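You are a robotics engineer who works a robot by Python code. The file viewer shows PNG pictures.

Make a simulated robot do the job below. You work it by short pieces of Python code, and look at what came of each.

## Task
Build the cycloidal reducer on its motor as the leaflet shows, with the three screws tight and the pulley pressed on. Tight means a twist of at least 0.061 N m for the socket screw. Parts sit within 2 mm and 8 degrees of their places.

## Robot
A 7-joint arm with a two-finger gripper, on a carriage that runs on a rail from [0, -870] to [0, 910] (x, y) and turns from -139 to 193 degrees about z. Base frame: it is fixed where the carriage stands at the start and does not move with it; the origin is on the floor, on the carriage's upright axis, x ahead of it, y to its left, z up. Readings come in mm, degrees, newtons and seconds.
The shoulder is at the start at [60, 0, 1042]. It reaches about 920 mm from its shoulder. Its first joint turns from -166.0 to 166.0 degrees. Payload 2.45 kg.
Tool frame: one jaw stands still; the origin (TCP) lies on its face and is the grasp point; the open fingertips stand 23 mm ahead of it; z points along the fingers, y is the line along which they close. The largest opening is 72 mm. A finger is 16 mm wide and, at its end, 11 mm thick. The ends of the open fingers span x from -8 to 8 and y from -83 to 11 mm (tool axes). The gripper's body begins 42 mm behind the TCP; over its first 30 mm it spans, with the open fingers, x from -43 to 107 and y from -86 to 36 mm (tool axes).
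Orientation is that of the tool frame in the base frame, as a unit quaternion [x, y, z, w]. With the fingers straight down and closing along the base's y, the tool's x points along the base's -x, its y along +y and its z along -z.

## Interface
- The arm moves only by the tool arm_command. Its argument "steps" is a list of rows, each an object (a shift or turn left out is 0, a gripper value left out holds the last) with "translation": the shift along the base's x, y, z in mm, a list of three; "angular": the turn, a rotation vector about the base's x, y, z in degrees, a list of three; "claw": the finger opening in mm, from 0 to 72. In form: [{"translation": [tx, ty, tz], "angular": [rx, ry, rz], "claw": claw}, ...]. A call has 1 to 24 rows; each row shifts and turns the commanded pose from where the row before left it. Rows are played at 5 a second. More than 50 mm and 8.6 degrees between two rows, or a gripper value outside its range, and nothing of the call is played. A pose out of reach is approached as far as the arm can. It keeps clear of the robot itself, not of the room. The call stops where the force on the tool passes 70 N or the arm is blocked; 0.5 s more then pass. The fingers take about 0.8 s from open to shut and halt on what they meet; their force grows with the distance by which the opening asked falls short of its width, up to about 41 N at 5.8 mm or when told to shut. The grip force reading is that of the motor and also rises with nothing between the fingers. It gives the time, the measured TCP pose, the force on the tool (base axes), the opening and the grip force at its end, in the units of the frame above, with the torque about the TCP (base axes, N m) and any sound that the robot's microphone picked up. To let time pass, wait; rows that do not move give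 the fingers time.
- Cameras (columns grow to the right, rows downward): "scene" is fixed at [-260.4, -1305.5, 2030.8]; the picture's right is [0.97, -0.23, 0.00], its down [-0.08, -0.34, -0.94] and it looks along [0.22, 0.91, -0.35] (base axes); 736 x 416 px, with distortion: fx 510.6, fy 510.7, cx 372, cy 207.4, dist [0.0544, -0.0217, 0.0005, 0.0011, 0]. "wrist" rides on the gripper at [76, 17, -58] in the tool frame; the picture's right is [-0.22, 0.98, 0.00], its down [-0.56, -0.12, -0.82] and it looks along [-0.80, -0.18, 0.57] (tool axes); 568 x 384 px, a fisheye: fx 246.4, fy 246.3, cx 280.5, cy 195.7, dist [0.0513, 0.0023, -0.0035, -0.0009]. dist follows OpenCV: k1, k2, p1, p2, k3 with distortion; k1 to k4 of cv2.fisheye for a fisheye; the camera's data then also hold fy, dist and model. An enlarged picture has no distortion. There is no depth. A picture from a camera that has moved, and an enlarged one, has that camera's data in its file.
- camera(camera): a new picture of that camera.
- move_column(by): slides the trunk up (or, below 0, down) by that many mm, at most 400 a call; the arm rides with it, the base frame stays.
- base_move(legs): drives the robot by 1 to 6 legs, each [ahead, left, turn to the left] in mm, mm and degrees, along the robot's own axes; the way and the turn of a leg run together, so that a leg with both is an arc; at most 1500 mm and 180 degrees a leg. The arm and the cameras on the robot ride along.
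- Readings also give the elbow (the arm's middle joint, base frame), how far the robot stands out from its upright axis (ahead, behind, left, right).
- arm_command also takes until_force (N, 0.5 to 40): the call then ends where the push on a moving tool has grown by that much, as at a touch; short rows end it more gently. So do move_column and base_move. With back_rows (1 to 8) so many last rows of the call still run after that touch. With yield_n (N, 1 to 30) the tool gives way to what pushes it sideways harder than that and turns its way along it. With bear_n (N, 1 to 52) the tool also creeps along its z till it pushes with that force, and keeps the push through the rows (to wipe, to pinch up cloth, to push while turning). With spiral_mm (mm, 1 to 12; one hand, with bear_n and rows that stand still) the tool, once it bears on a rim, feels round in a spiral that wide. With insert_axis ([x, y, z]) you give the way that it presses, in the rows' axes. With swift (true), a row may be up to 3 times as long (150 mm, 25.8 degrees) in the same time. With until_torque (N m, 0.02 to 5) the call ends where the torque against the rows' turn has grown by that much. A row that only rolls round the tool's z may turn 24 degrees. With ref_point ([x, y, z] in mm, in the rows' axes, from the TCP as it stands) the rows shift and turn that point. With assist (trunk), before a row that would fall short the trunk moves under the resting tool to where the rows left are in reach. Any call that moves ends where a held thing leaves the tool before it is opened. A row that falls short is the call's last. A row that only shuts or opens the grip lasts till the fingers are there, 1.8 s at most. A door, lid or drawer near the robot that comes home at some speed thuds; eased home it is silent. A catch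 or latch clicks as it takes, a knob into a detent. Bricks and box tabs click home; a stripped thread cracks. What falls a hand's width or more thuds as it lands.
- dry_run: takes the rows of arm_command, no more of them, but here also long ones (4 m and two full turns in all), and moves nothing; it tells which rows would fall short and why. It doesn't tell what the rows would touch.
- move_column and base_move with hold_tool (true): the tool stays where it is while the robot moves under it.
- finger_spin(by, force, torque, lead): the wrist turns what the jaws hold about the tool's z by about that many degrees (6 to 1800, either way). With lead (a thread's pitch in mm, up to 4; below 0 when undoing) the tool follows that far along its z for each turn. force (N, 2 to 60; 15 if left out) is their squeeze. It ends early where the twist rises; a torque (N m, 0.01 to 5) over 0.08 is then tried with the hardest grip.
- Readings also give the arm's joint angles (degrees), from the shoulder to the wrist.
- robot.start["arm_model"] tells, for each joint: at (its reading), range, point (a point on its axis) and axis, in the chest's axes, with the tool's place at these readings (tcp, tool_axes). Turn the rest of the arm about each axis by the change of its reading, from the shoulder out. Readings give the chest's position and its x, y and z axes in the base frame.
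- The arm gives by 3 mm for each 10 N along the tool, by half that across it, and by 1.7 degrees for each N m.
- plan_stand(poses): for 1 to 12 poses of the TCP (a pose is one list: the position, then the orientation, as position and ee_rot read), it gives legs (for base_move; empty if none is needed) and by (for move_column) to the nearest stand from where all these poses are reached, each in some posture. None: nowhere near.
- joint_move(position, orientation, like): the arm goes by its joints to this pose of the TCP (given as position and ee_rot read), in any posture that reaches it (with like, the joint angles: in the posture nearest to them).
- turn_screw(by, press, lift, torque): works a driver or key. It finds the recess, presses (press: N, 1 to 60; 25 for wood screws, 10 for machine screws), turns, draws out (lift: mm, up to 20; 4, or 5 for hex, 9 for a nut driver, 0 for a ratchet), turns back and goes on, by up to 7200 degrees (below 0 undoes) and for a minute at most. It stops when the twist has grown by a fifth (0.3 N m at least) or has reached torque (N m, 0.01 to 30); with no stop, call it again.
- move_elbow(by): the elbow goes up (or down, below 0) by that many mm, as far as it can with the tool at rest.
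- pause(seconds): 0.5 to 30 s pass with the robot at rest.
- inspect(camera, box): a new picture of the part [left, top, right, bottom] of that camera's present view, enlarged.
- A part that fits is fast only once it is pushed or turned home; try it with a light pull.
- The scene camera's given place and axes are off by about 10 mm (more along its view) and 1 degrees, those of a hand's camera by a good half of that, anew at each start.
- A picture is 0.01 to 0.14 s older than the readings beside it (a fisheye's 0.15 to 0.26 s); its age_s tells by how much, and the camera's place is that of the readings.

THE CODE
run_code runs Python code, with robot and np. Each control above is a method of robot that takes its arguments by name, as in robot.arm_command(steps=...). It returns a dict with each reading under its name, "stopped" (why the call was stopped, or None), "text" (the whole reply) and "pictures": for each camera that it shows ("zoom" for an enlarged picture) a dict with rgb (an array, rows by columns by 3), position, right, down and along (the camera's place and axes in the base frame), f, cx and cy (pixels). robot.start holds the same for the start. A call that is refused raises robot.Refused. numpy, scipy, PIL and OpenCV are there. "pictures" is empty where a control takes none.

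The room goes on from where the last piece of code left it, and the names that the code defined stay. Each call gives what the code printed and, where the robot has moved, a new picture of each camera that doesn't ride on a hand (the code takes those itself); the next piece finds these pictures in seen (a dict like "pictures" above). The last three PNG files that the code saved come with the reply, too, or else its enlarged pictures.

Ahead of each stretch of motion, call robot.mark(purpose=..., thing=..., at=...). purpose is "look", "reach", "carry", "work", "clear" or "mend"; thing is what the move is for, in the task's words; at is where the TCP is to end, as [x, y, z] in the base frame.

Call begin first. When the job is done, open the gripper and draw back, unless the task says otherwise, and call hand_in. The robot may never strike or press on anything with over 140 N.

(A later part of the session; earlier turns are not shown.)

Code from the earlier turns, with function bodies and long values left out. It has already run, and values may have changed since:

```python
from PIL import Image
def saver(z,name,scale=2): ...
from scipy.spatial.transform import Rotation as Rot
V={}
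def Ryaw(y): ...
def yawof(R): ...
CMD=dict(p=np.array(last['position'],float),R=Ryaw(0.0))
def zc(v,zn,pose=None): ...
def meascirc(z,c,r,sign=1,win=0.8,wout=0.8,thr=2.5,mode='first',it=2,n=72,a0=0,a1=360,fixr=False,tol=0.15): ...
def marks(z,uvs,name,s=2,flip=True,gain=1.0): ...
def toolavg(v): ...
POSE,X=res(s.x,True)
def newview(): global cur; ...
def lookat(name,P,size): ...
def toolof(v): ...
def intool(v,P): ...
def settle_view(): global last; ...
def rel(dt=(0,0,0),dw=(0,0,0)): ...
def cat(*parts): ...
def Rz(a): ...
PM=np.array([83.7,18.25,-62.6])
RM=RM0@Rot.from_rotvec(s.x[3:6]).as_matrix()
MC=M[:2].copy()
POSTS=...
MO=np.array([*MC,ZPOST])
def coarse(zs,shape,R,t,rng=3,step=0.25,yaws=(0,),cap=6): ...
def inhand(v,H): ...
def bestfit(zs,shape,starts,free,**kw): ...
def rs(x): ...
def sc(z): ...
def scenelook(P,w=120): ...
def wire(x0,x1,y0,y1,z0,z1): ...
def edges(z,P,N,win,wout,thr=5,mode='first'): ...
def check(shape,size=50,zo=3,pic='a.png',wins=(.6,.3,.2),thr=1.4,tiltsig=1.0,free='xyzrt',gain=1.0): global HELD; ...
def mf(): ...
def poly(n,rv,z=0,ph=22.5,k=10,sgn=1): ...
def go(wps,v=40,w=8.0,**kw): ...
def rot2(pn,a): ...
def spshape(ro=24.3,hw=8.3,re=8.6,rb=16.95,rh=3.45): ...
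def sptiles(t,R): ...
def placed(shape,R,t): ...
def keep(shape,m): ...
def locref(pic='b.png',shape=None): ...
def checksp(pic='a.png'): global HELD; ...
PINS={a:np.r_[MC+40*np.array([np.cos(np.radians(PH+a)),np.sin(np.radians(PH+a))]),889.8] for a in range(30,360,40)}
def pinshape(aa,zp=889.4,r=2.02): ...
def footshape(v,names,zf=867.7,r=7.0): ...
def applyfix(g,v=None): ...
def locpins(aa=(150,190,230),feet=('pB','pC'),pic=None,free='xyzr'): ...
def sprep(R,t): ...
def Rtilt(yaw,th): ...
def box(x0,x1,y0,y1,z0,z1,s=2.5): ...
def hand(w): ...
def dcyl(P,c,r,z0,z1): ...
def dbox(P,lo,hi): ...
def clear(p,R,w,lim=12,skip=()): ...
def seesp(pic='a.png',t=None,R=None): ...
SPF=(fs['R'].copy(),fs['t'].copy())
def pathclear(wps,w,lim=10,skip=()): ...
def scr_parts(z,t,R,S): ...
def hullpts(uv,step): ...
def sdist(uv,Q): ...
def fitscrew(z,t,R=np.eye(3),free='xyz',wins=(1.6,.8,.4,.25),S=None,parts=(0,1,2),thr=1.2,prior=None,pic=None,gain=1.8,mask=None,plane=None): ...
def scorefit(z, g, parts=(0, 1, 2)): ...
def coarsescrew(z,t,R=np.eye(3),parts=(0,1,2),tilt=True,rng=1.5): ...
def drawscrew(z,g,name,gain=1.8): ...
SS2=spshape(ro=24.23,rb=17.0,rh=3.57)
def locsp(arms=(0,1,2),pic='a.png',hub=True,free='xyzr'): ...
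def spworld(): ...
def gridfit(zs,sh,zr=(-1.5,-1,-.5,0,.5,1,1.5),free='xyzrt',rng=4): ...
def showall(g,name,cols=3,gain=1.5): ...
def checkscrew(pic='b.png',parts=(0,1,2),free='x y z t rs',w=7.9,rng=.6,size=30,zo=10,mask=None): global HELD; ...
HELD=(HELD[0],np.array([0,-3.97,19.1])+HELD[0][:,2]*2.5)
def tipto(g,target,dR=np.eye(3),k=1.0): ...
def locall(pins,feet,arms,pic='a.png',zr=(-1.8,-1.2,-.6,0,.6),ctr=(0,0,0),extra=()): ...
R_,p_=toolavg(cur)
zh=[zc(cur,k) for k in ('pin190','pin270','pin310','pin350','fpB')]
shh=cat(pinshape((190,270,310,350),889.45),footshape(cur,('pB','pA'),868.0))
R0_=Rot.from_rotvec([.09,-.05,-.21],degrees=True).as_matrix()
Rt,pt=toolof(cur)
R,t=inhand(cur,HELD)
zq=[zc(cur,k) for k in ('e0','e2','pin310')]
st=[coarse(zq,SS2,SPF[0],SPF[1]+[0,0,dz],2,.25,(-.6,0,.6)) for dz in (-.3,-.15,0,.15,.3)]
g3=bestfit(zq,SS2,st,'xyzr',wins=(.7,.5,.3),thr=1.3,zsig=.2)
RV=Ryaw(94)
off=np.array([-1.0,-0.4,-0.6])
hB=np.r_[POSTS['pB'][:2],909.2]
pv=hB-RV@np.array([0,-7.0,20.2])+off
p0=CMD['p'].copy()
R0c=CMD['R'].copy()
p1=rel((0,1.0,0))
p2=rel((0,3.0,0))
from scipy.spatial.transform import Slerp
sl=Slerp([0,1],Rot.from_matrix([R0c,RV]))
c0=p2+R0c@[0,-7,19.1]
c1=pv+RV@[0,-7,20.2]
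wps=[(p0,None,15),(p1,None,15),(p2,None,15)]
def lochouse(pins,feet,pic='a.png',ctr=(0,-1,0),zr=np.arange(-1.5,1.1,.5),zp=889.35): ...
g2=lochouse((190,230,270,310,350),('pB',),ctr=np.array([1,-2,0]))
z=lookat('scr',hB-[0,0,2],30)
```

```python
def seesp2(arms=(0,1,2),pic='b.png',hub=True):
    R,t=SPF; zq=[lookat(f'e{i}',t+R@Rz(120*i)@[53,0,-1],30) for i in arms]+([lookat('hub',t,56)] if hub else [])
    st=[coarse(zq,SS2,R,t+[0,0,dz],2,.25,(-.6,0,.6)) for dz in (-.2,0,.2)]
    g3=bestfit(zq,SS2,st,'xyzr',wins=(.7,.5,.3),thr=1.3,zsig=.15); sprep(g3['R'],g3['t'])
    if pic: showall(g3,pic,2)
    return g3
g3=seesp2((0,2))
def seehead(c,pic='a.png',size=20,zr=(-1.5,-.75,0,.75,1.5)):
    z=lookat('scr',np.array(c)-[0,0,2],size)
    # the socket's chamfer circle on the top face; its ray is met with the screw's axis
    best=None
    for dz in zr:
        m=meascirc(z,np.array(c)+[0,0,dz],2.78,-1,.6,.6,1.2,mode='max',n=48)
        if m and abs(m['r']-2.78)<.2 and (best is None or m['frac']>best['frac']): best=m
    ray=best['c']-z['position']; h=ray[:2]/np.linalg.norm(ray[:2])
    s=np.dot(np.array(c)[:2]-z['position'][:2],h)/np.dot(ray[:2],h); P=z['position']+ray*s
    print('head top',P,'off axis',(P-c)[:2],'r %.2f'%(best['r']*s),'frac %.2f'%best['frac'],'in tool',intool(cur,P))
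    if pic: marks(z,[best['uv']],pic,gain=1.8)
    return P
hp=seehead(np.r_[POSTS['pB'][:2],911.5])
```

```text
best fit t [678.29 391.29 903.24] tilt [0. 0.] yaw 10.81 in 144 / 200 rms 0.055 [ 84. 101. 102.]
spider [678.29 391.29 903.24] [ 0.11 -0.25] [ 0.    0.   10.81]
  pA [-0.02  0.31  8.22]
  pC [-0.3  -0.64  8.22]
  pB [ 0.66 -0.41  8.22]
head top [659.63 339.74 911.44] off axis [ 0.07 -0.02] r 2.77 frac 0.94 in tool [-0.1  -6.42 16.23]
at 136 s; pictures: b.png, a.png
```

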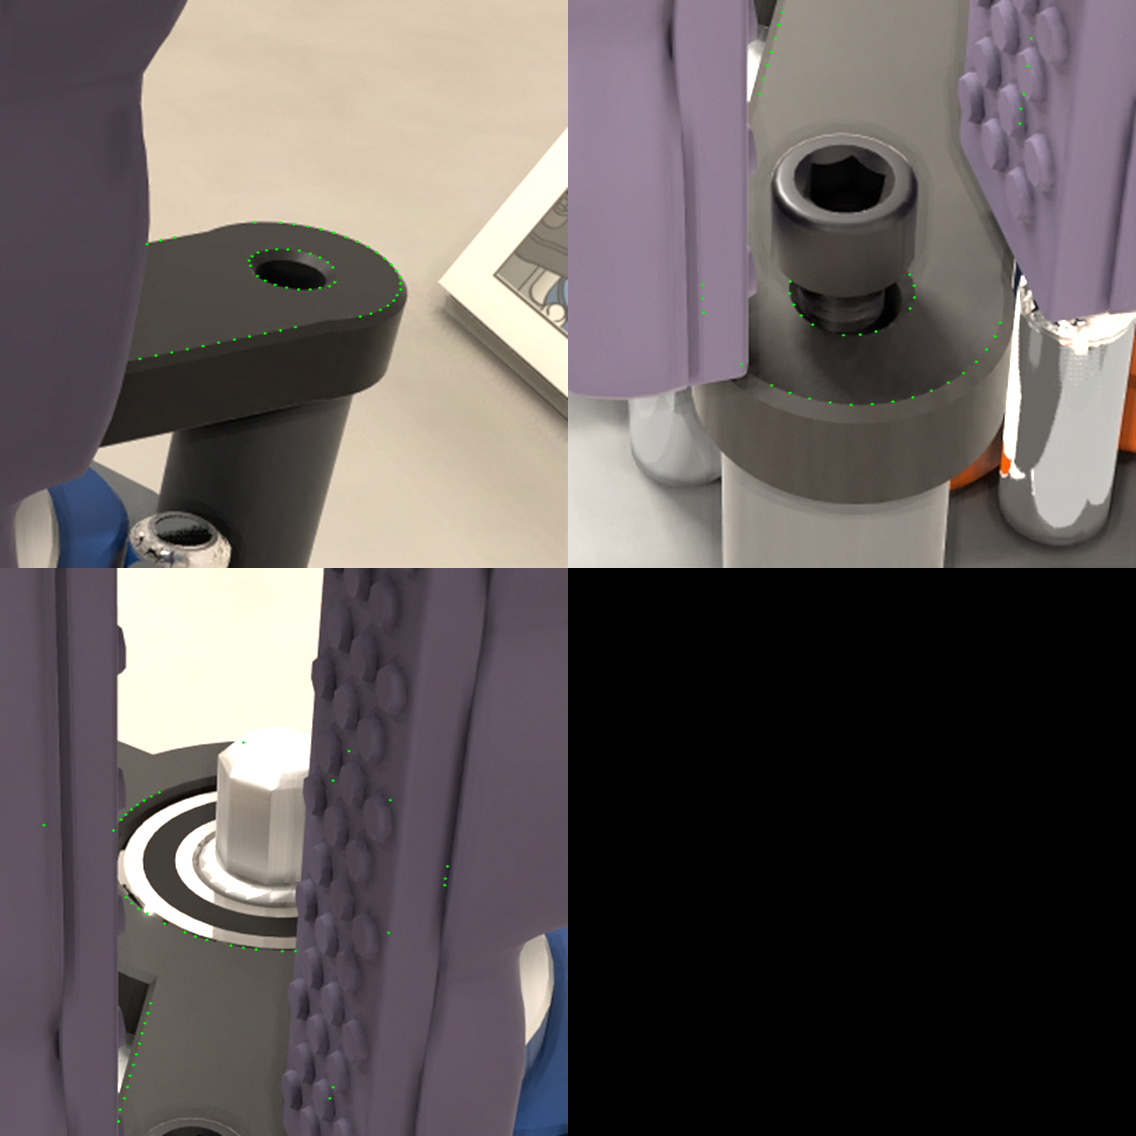

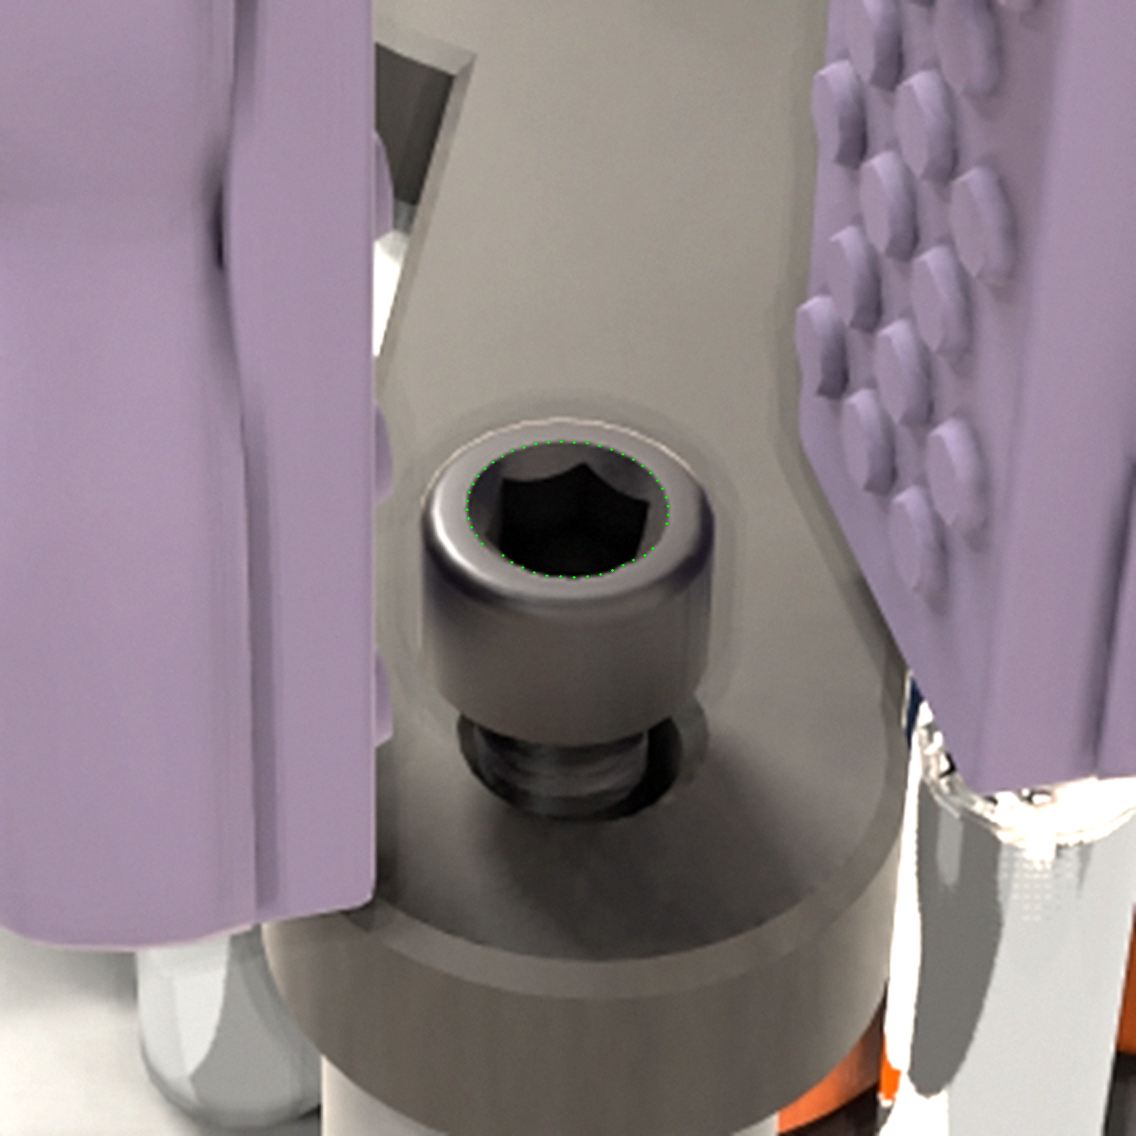

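```python
SPF=(g3['R'].copy(),np.r_[g3['t'][:2],903.05])
p1=rel((-0.1,-2.0,-2.3))
go([(p1,None,11,2)])
settle_view()
g2=lochouse((190,310,350),('pB',),ctr=np.array([1,-1,0]),pic=None)
hp=seehead(np.r_[POSTS['pB'][:2],911.5])
```

```text
t 137.1 pos [654.9, 337.6, 931.0] rot [0.731, -0.682, -0.001, 0.0] F [1.0, -0.3, 1.4] T [0.03, -0.01, -0.01] w 11.3 g 0.0 
  J [13.7, 48.3, 18.9, 83.2, -34.0, 60.3, -99.6] stopped None
   ["joints allow a turn about the tool's z of: [360.0, -80.0]"]
  cmd [653.56 339.11 931.1 ] read-cmd [ 1.34 -1.51 -0.1 ]
view 60 read [654.8 337.6 930.9] cam [658.76 335.11 930.11] cmd [653.56 339.11 931.1 ] rot-cmd [ 0.08  0.08 -0.03] [ 0.   -0.   -0.03]
best fit t [679.73 389.06 894.47] tilt [-0.32  0.05] yaw -0.08 in 136 / 173 rms 0.042 [106. 107. 107. 108. 106. 111.]
seen at [ 1.55 -2.48 -0.55]
  tool [655.28 338.6  930.74] cmd-true [-1.72  0.5   0.36] yaw 94.05628807273442
head top [659.55 339.76 911.48] off axis [-0.01  0.  ] r 2.77 frac 0.96 in tool [-0.73 -4.33 19.26]
at 138 s; pictures: scene, a.png
```

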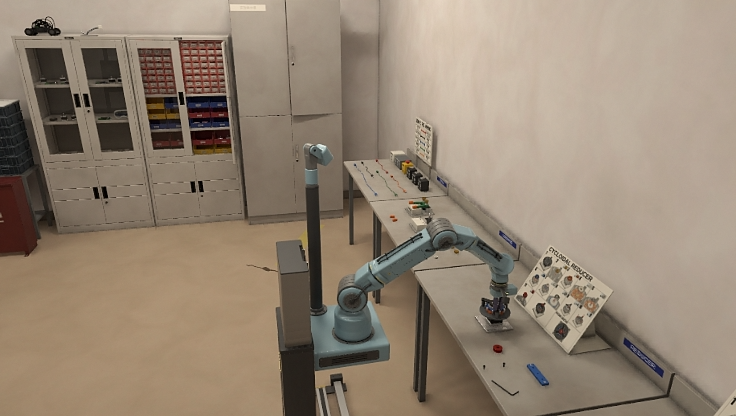

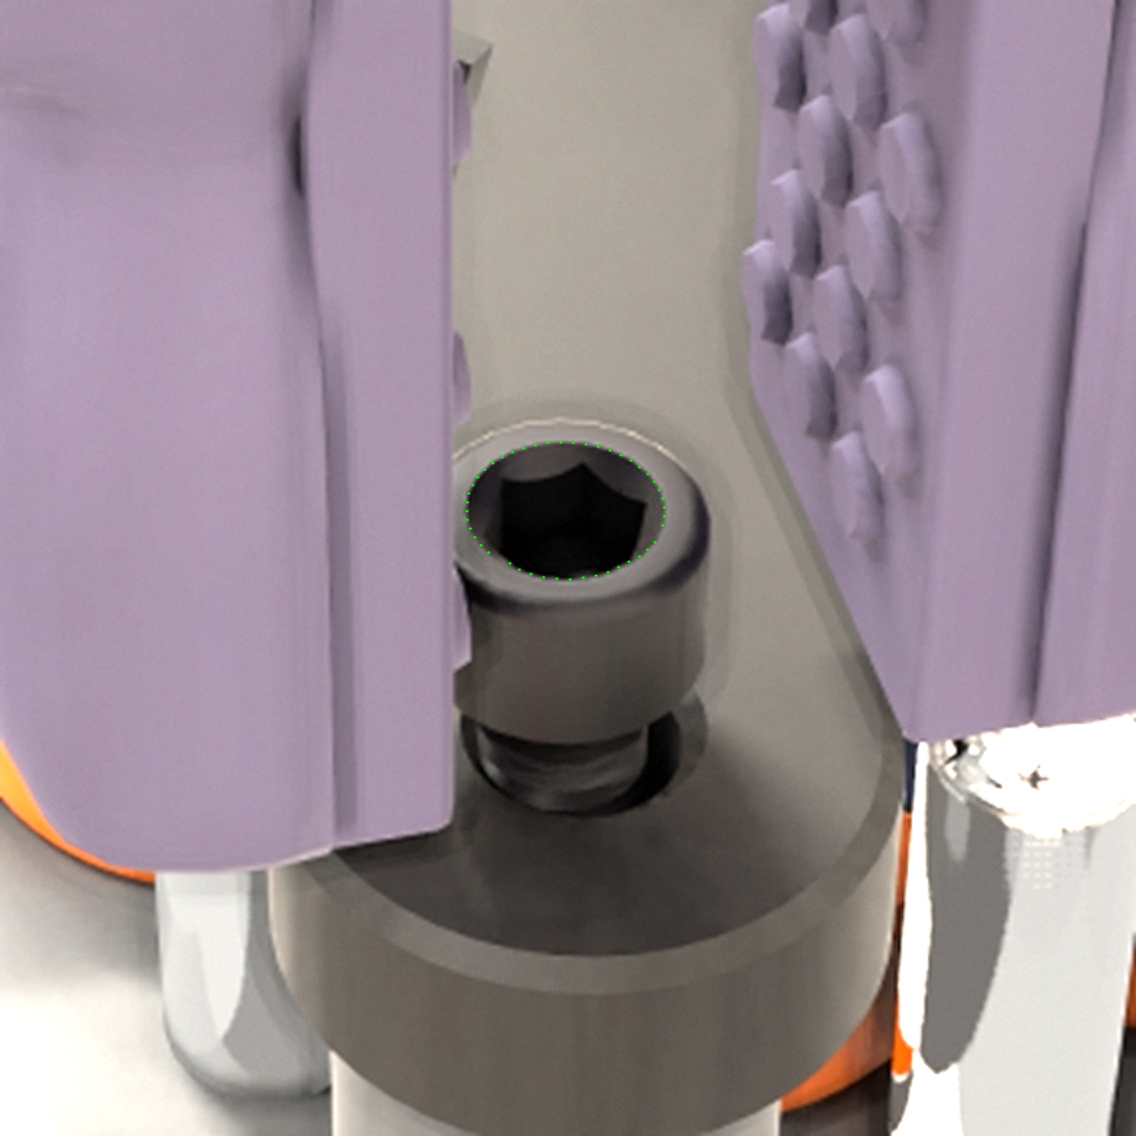

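```python
robot.mark(purpose='work',thing='socket screw 1, turning it in',at=[float(x) for x in CMD['p']-[0,0,3.4]])
r=robot.finger_spin(by=540,force=15,torque=0.12,lead=1.0)
print(r['text']); last=r
```

```text
time: 196.6
position: [645.7, 320.5, 929.9]
ee_rot: [-0.677, 0.736, 0.0, 0.0]
contact_force: [-1.5, -0.4, 0.1]
mean force: [0.17, 0.05, 0.06]
torque: [0.02, 0.02, -0.02]
width: 0.0
gripper_force: 28.4
joint angles: [15.4, 47.3, 18.6, 85.3, -33.5, 58.8, -91.7]
elbow: [373.4, 286.3, 1291.7]
trunk travel left (down, up): [-526.0, 64.0]
robot x, y, heading: [-3.5, 364.8, 0.3]
stands out: [725.0, 228.0, 760.0, 1441.0]
chest position: [0.7, 360.7, 1042.4]
chest axes: [[1.0, 0.0042, 0.0], [-0.0042, 1.0, 0.0], [0.0, 0.0, 1.0]]
fingers rolled: 371.0
strokes: 4
stopped: the grip shut on nothing
at 197 s; pictures: scene
```

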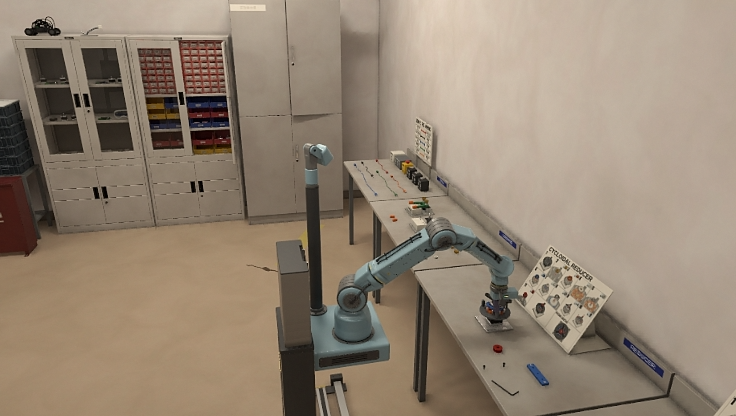

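```python
def resync(r):
    CMD['p']=np.array(r['position'],float)+[-1.6,0.9,0]; CMD['R']=Rot.from_quat(r['ee_rot']).as_matrix()
resync(r)
newview()
Image.fromarray(V[cur]['raw']['rgb'][::-1,::-1]).resize((1136,768),Image.LANCZOS).save('c.png')
z=lookat('scr',np.r_[POSTS['pB'][:2],906],60); saver(z,'b.png')
zz=scenelook([660,340,900],260); Image.fromarray(zz['rgb']).save('a.png')
```

```text
view 61 read [645.7 320.5 929.9] cam [648.86 318.97 930.68] cmd [644.1 321.4 929.9] rot-cmd [0. 0. 0.] [-0.03 -0.03 -0.04]
at 197 s; pictures: c.png, b.png, a.png
```

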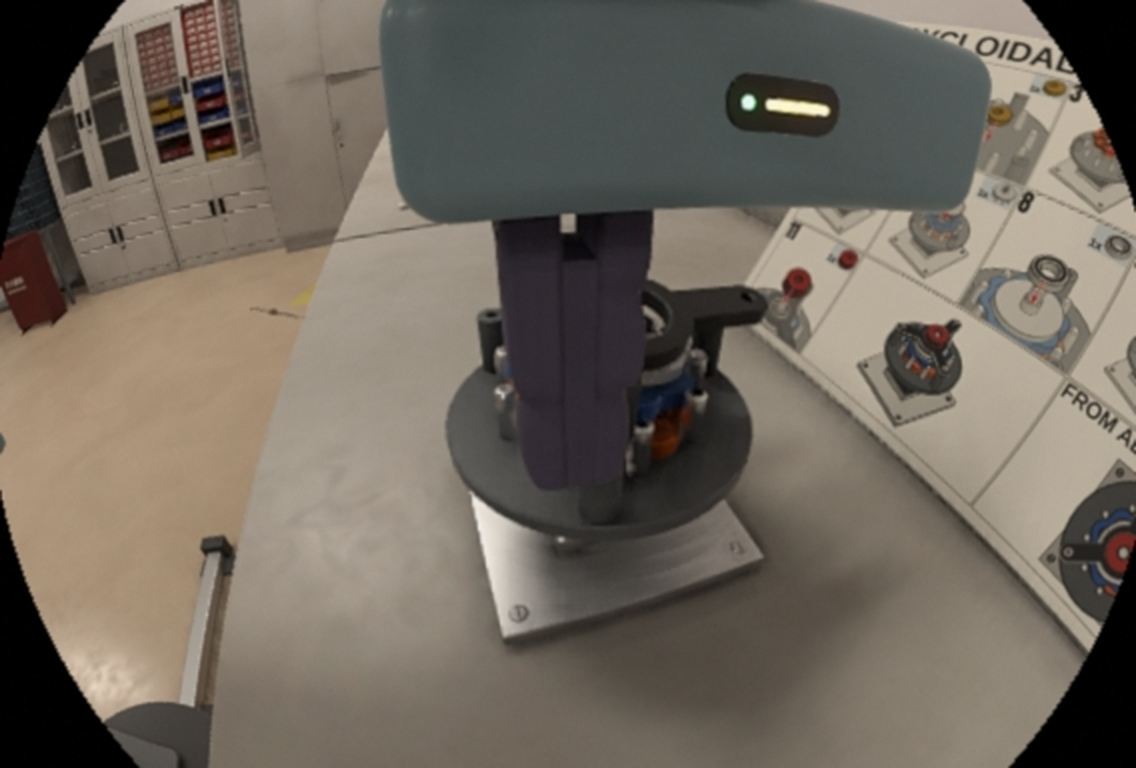

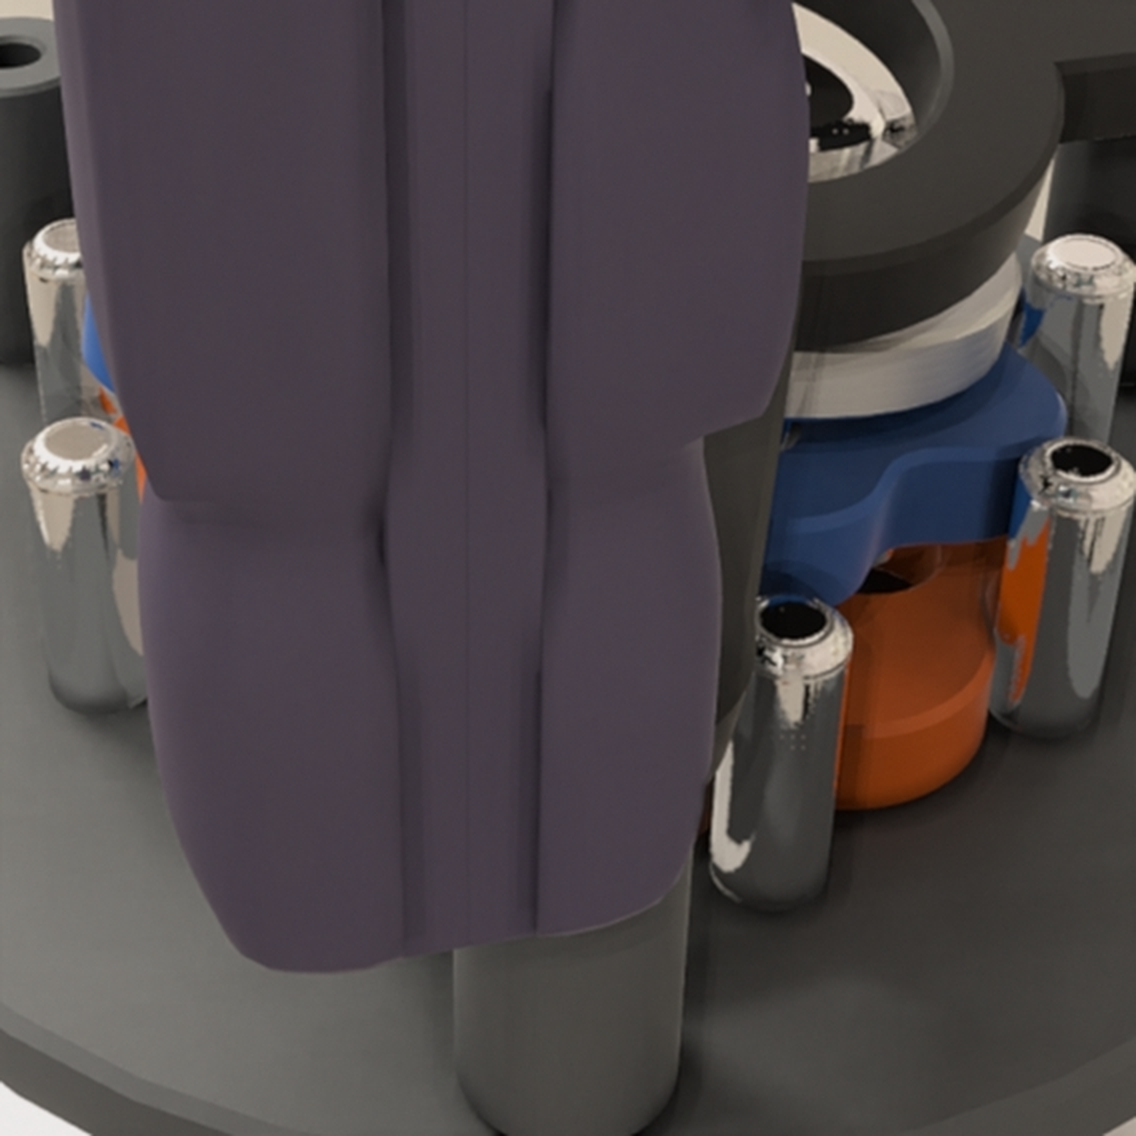

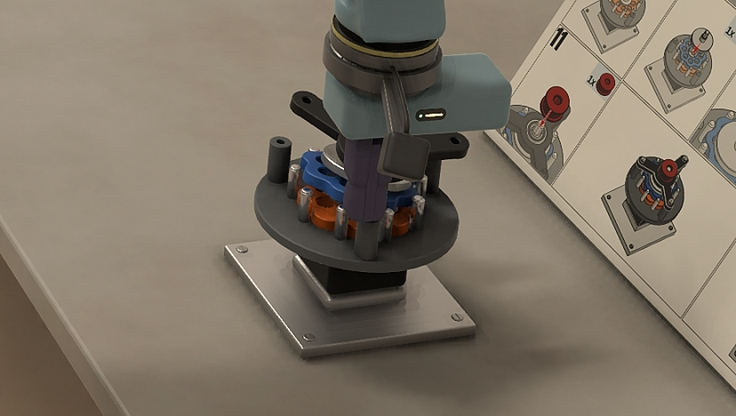

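```python
zz=scenelook([678,391,890],130); Image.fromarray(zz['rgb']).resize((1472,832),Image.LANCZOS).save('a.png')
zz=scenelook([660,280,830],560); Image.fromarray(zz['rgb']).resize((1472,832),Image.LANCZOS).save('b.png')
z=lookat('all',np.r_[MC,890],150); saver(z,'c.png')
```

```text
at 197 s; pictures: a.png, b.png, c.png
```

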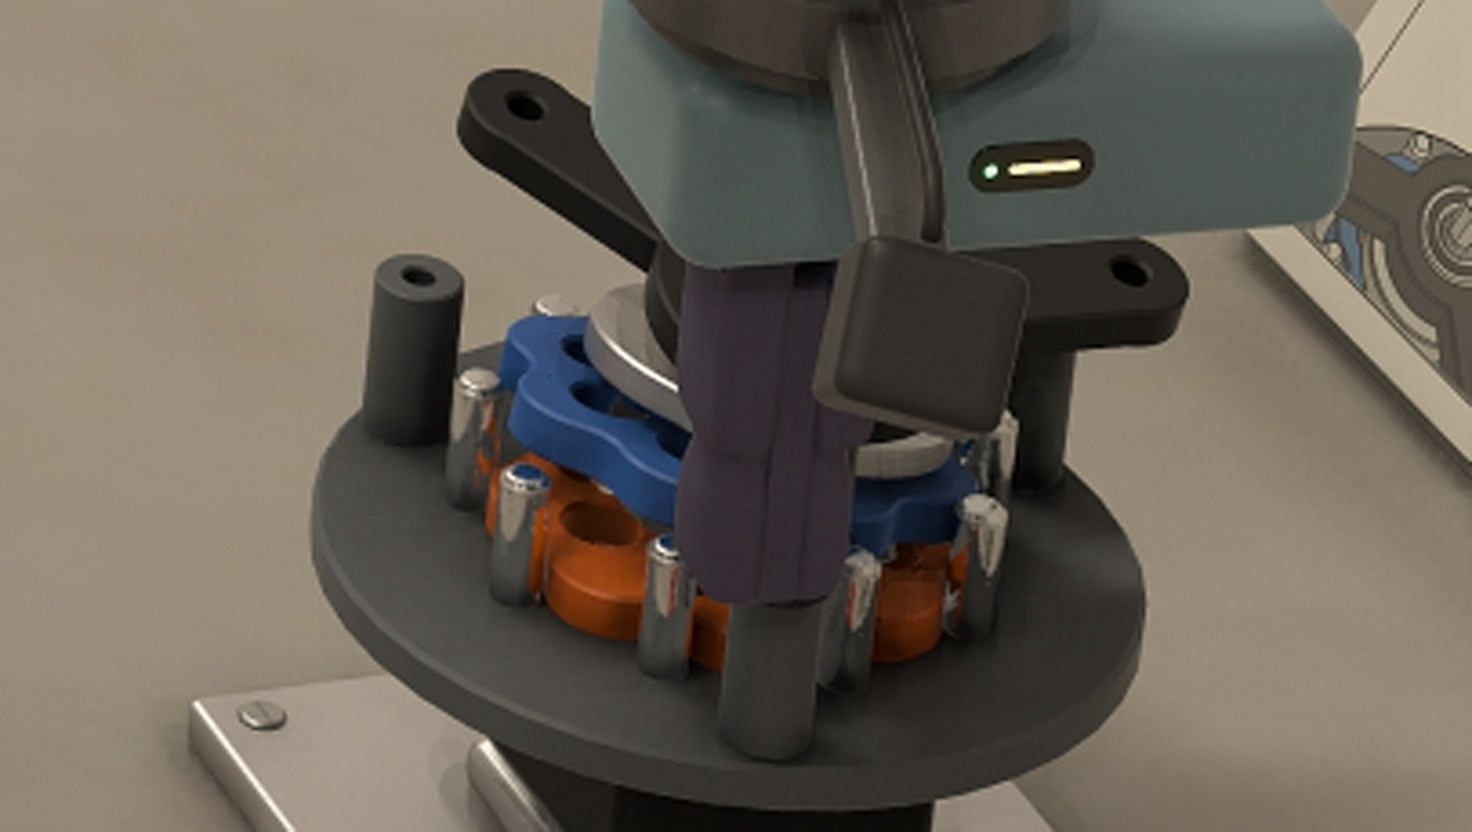

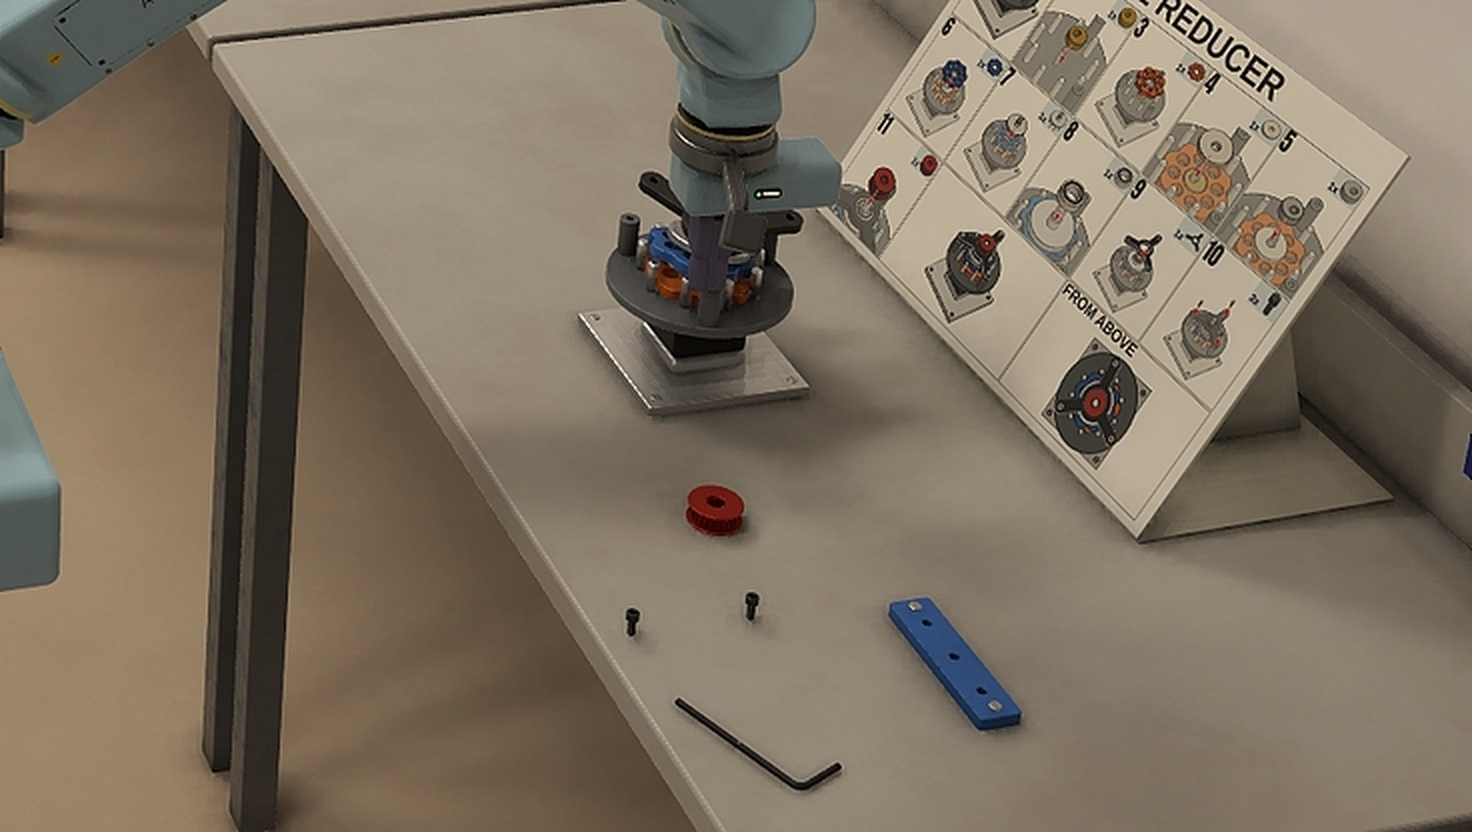

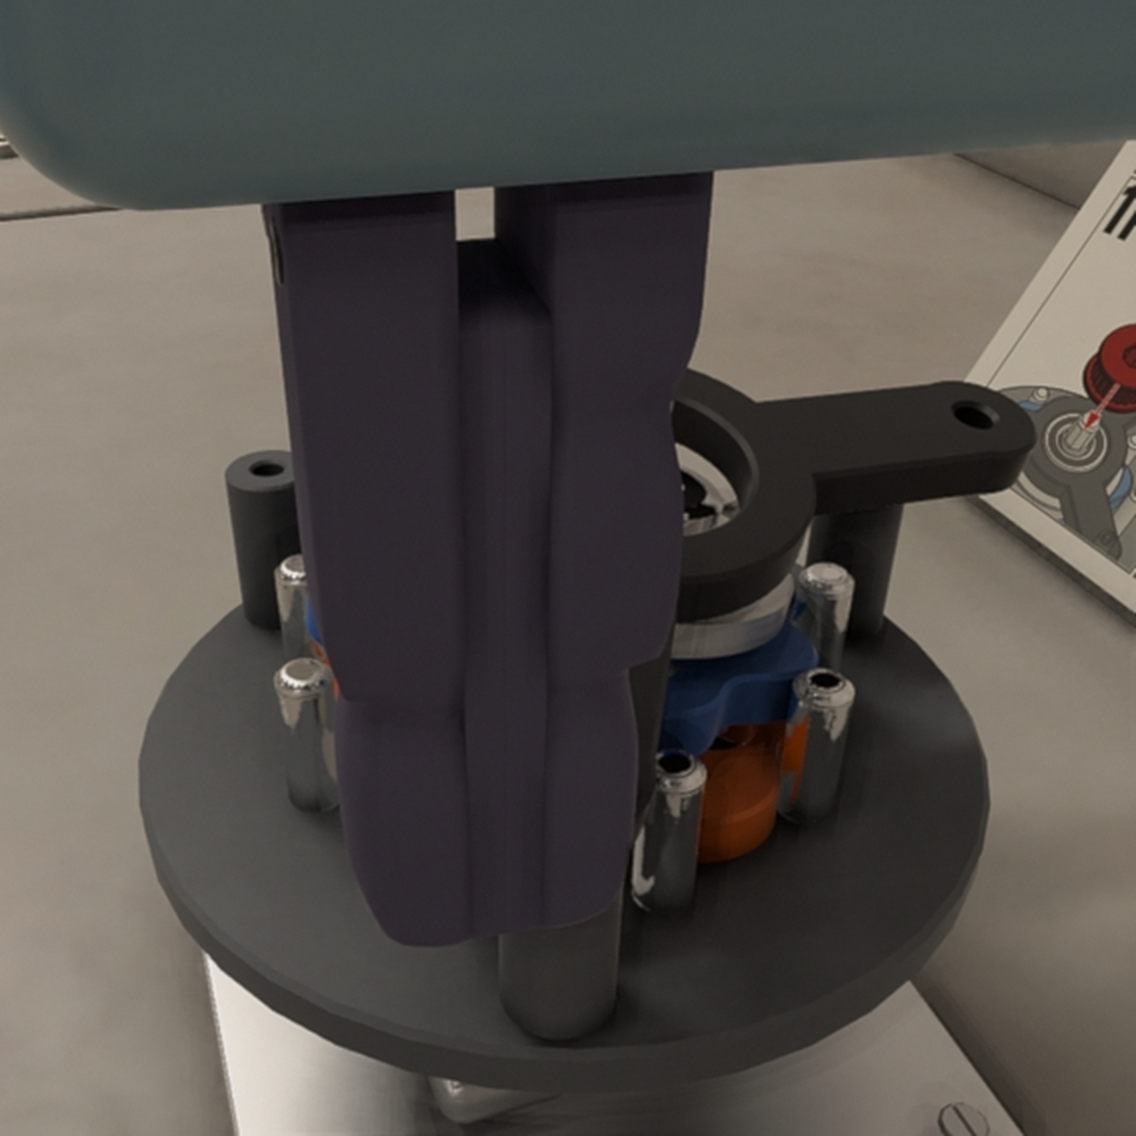

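```python
robot.mark(purpose='mend',thing='displaced bracket and carrier: draw back to see them',at=[650.,330.,985.])
p0=CMD['p'].copy()
go([(p0+[-2,-6,5],None,None,5),(p0+[-3,-8,22],None,None,12)],until_force=3)
go([(p0+[-18,5,50],Ryaw(85),70,20)])
settle_view()
Image.fromarray(V[cur]['raw']['rgb'][::-1,::-1]).resize((1136,768),Image.LANCZOS).save('c.png')
z=lookat('all',np.r_[MC,890],150); saver(z,'b.png')
zz=scenelook([678,391,890],130); Image.fromarray(zz['rgb']).resize((1472,832),Image.LANCZOS).save('a.png')
```

```text
t 198.1 pos [642.5, 311.4, 952.9] rot [-0.677, 0.736, 0.0, 0.0] F [0.2, 0.0, -0.6] T [0.0, -0.01, -0.01] w 0.0 g 29.2 
  J [16.6, 45.2, 19.0, 85.2, -33.5, 61.4, -93.9] stopped None
   ["joints allow a turn about the tool's z of: [360.0, -90.0]"]
  cmd [641.1 313.4 951.9] read-cmd [ 1.4 -2.   1. ]
t 198.9 pos [628.1, 326.2, 982.5] rot [-0.677, 0.736, -0.001, 0.001] F [-0.3, 0.2, 0.6] T [0.0, -0.01, -0.02] w 69.3 g 0.0 
  J [16.2, 41.0, 19.7, 88.0, -32.9, 62.8, -93.4] stopped None
   ["joints allow a turn about the tool's z of: [360.0, -90.0]"]
  cmd [626.1 326.4 979.9] read-cmd [ 2.  -0.2  2.6]
view 62 read [627.8 326.1 982.6] cam [631.6  323.32 982.57] cmd [626.1 326.4 979.9] rot-cmd [ 0.08 -0.08  0.22] [-0.08 -0.16  0.16]
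at 199 s; pictures: scene, c.png, b.png, a.png
```

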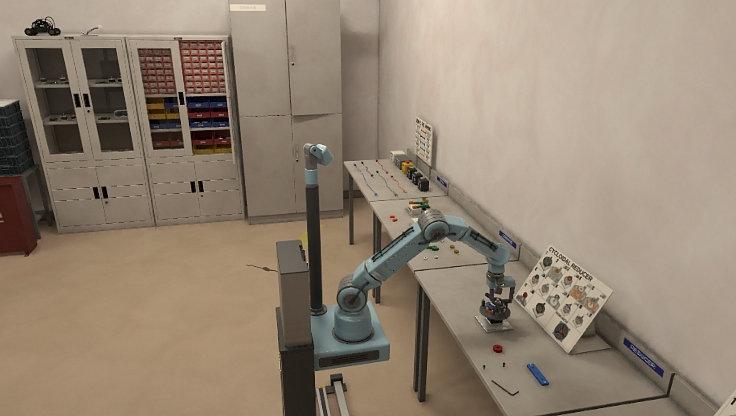

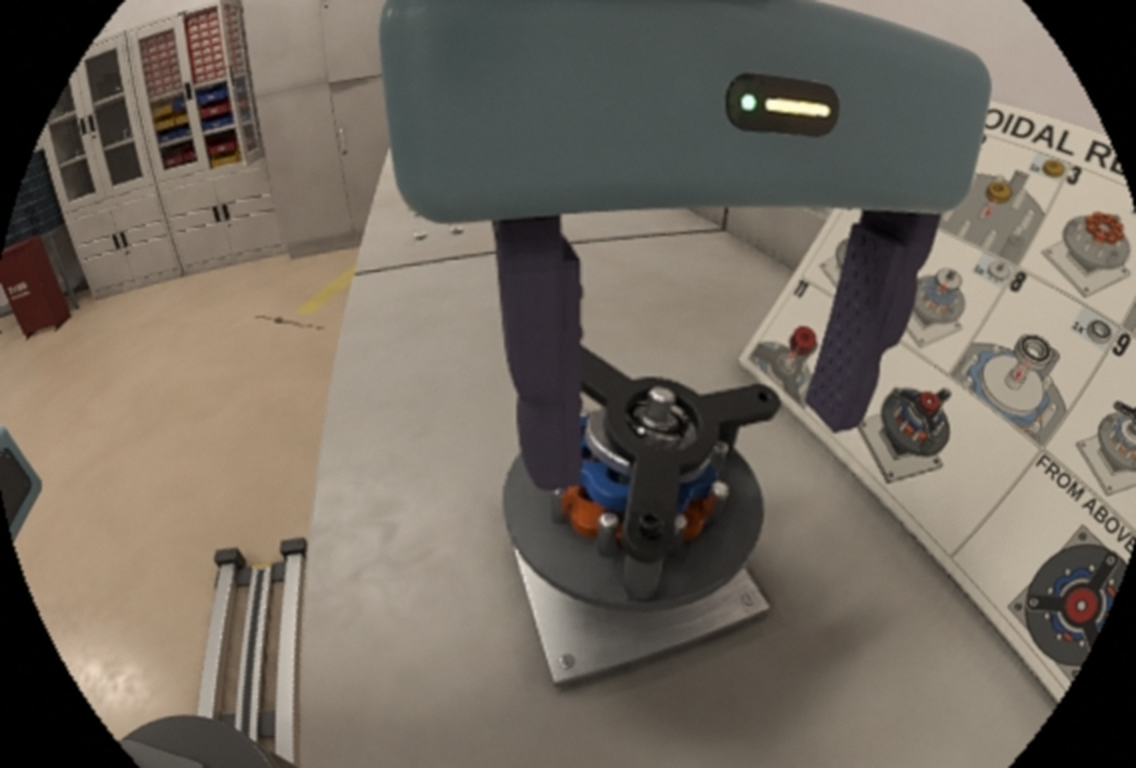

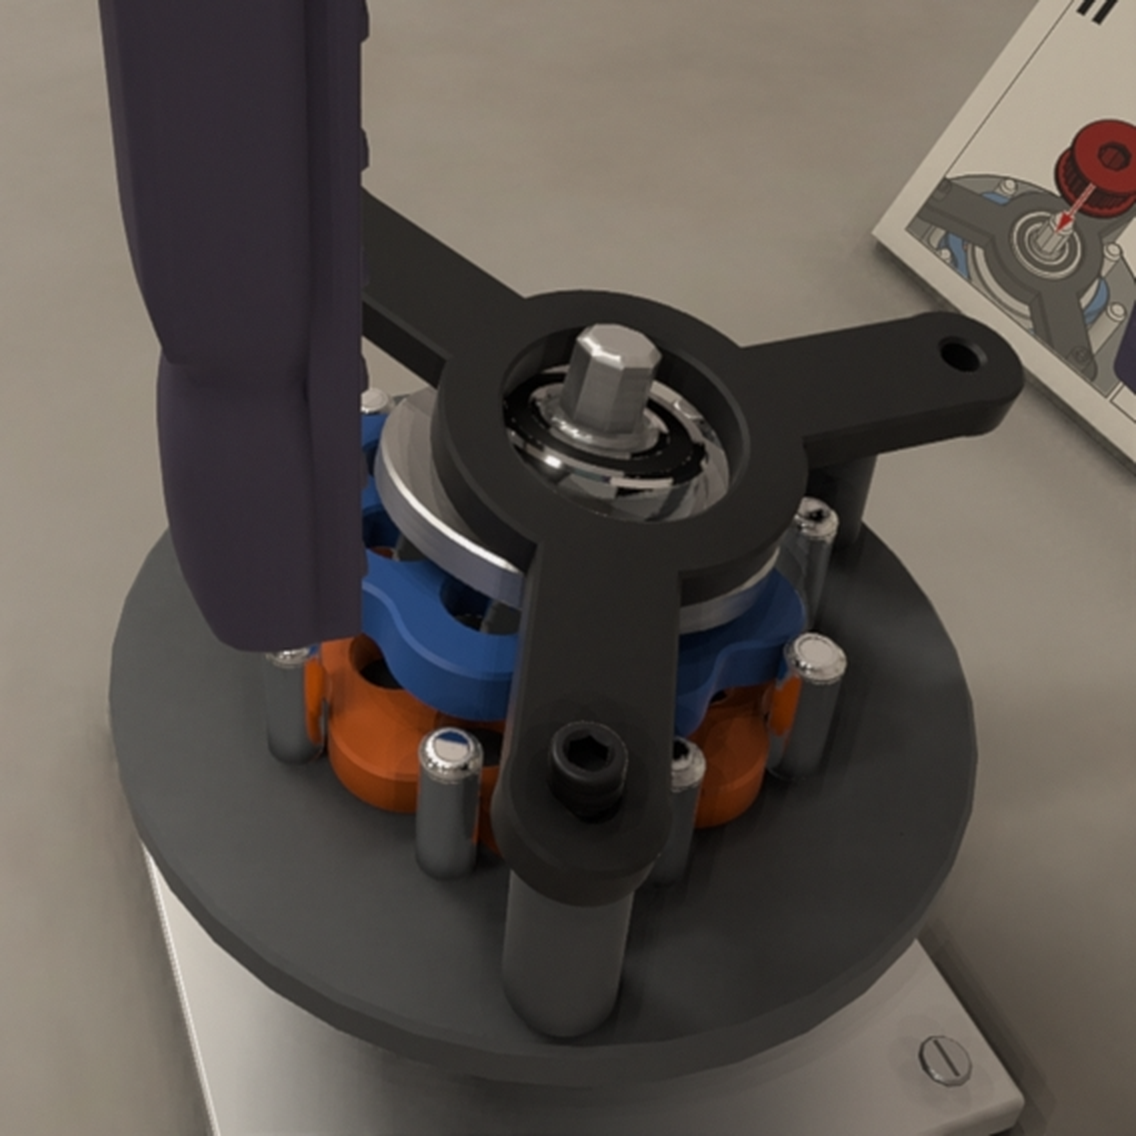

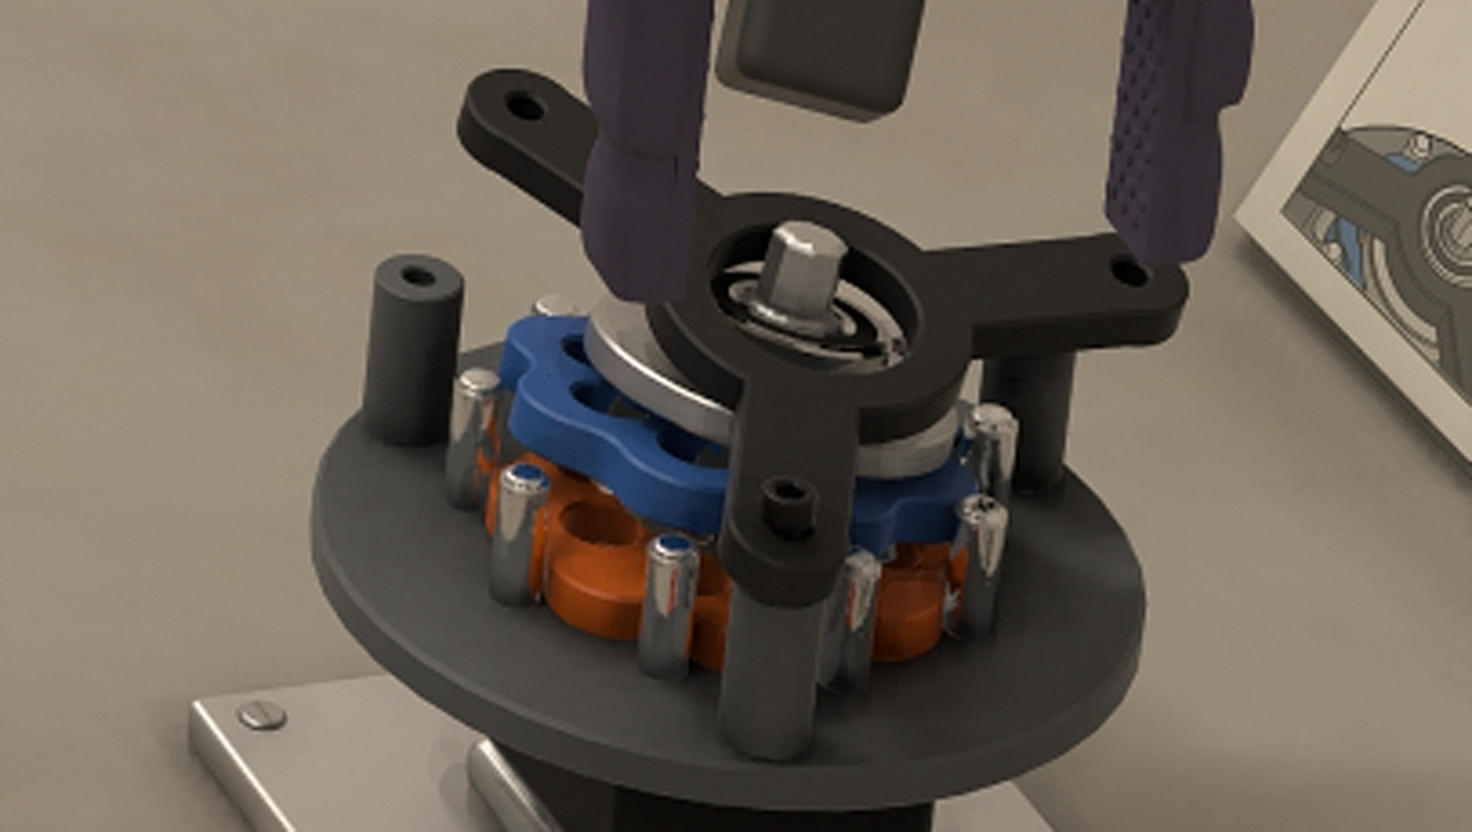

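```python
g2=lochouse((230,270,310,350),('pB',),ctr=np.array([1.5,-1.5,0]),pic=None)
zA=lookat('all',np.r_[MC,895],150)
zs_=[lookat('q1',np.r_[MC+[0,-5],905],70),lookat('q2',np.r_[POSTS['pB'][:2],903],40),lookat('q3',np.r_[POSTS['pA'][:2]+[2,-8],908],40),lookat('q4',np.r_[MC+[-25,-15],888],50),lookat('q5',np.r_[MC+[20,-22],885],50)]
saver(zs_[0],'a.png'); saver(zs_[3],'b.png'); saver(zs_[4],'c.png')
```

```text
best fit t [678.93 389.73 895.24] tilt [0.25 0.07] yaw -0.00 in 179 / 233 rms 0.052 [111. 110. 109. 106. 130. 131.]
seen at [ 0.75 -1.81  0.23]
  tool [628.85 326.9  982.58] cmd-true [-2.75 -0.5  -2.68] yaw 85.19151062211239
at 199 s; pictures: a.png, b.png, c.png
```

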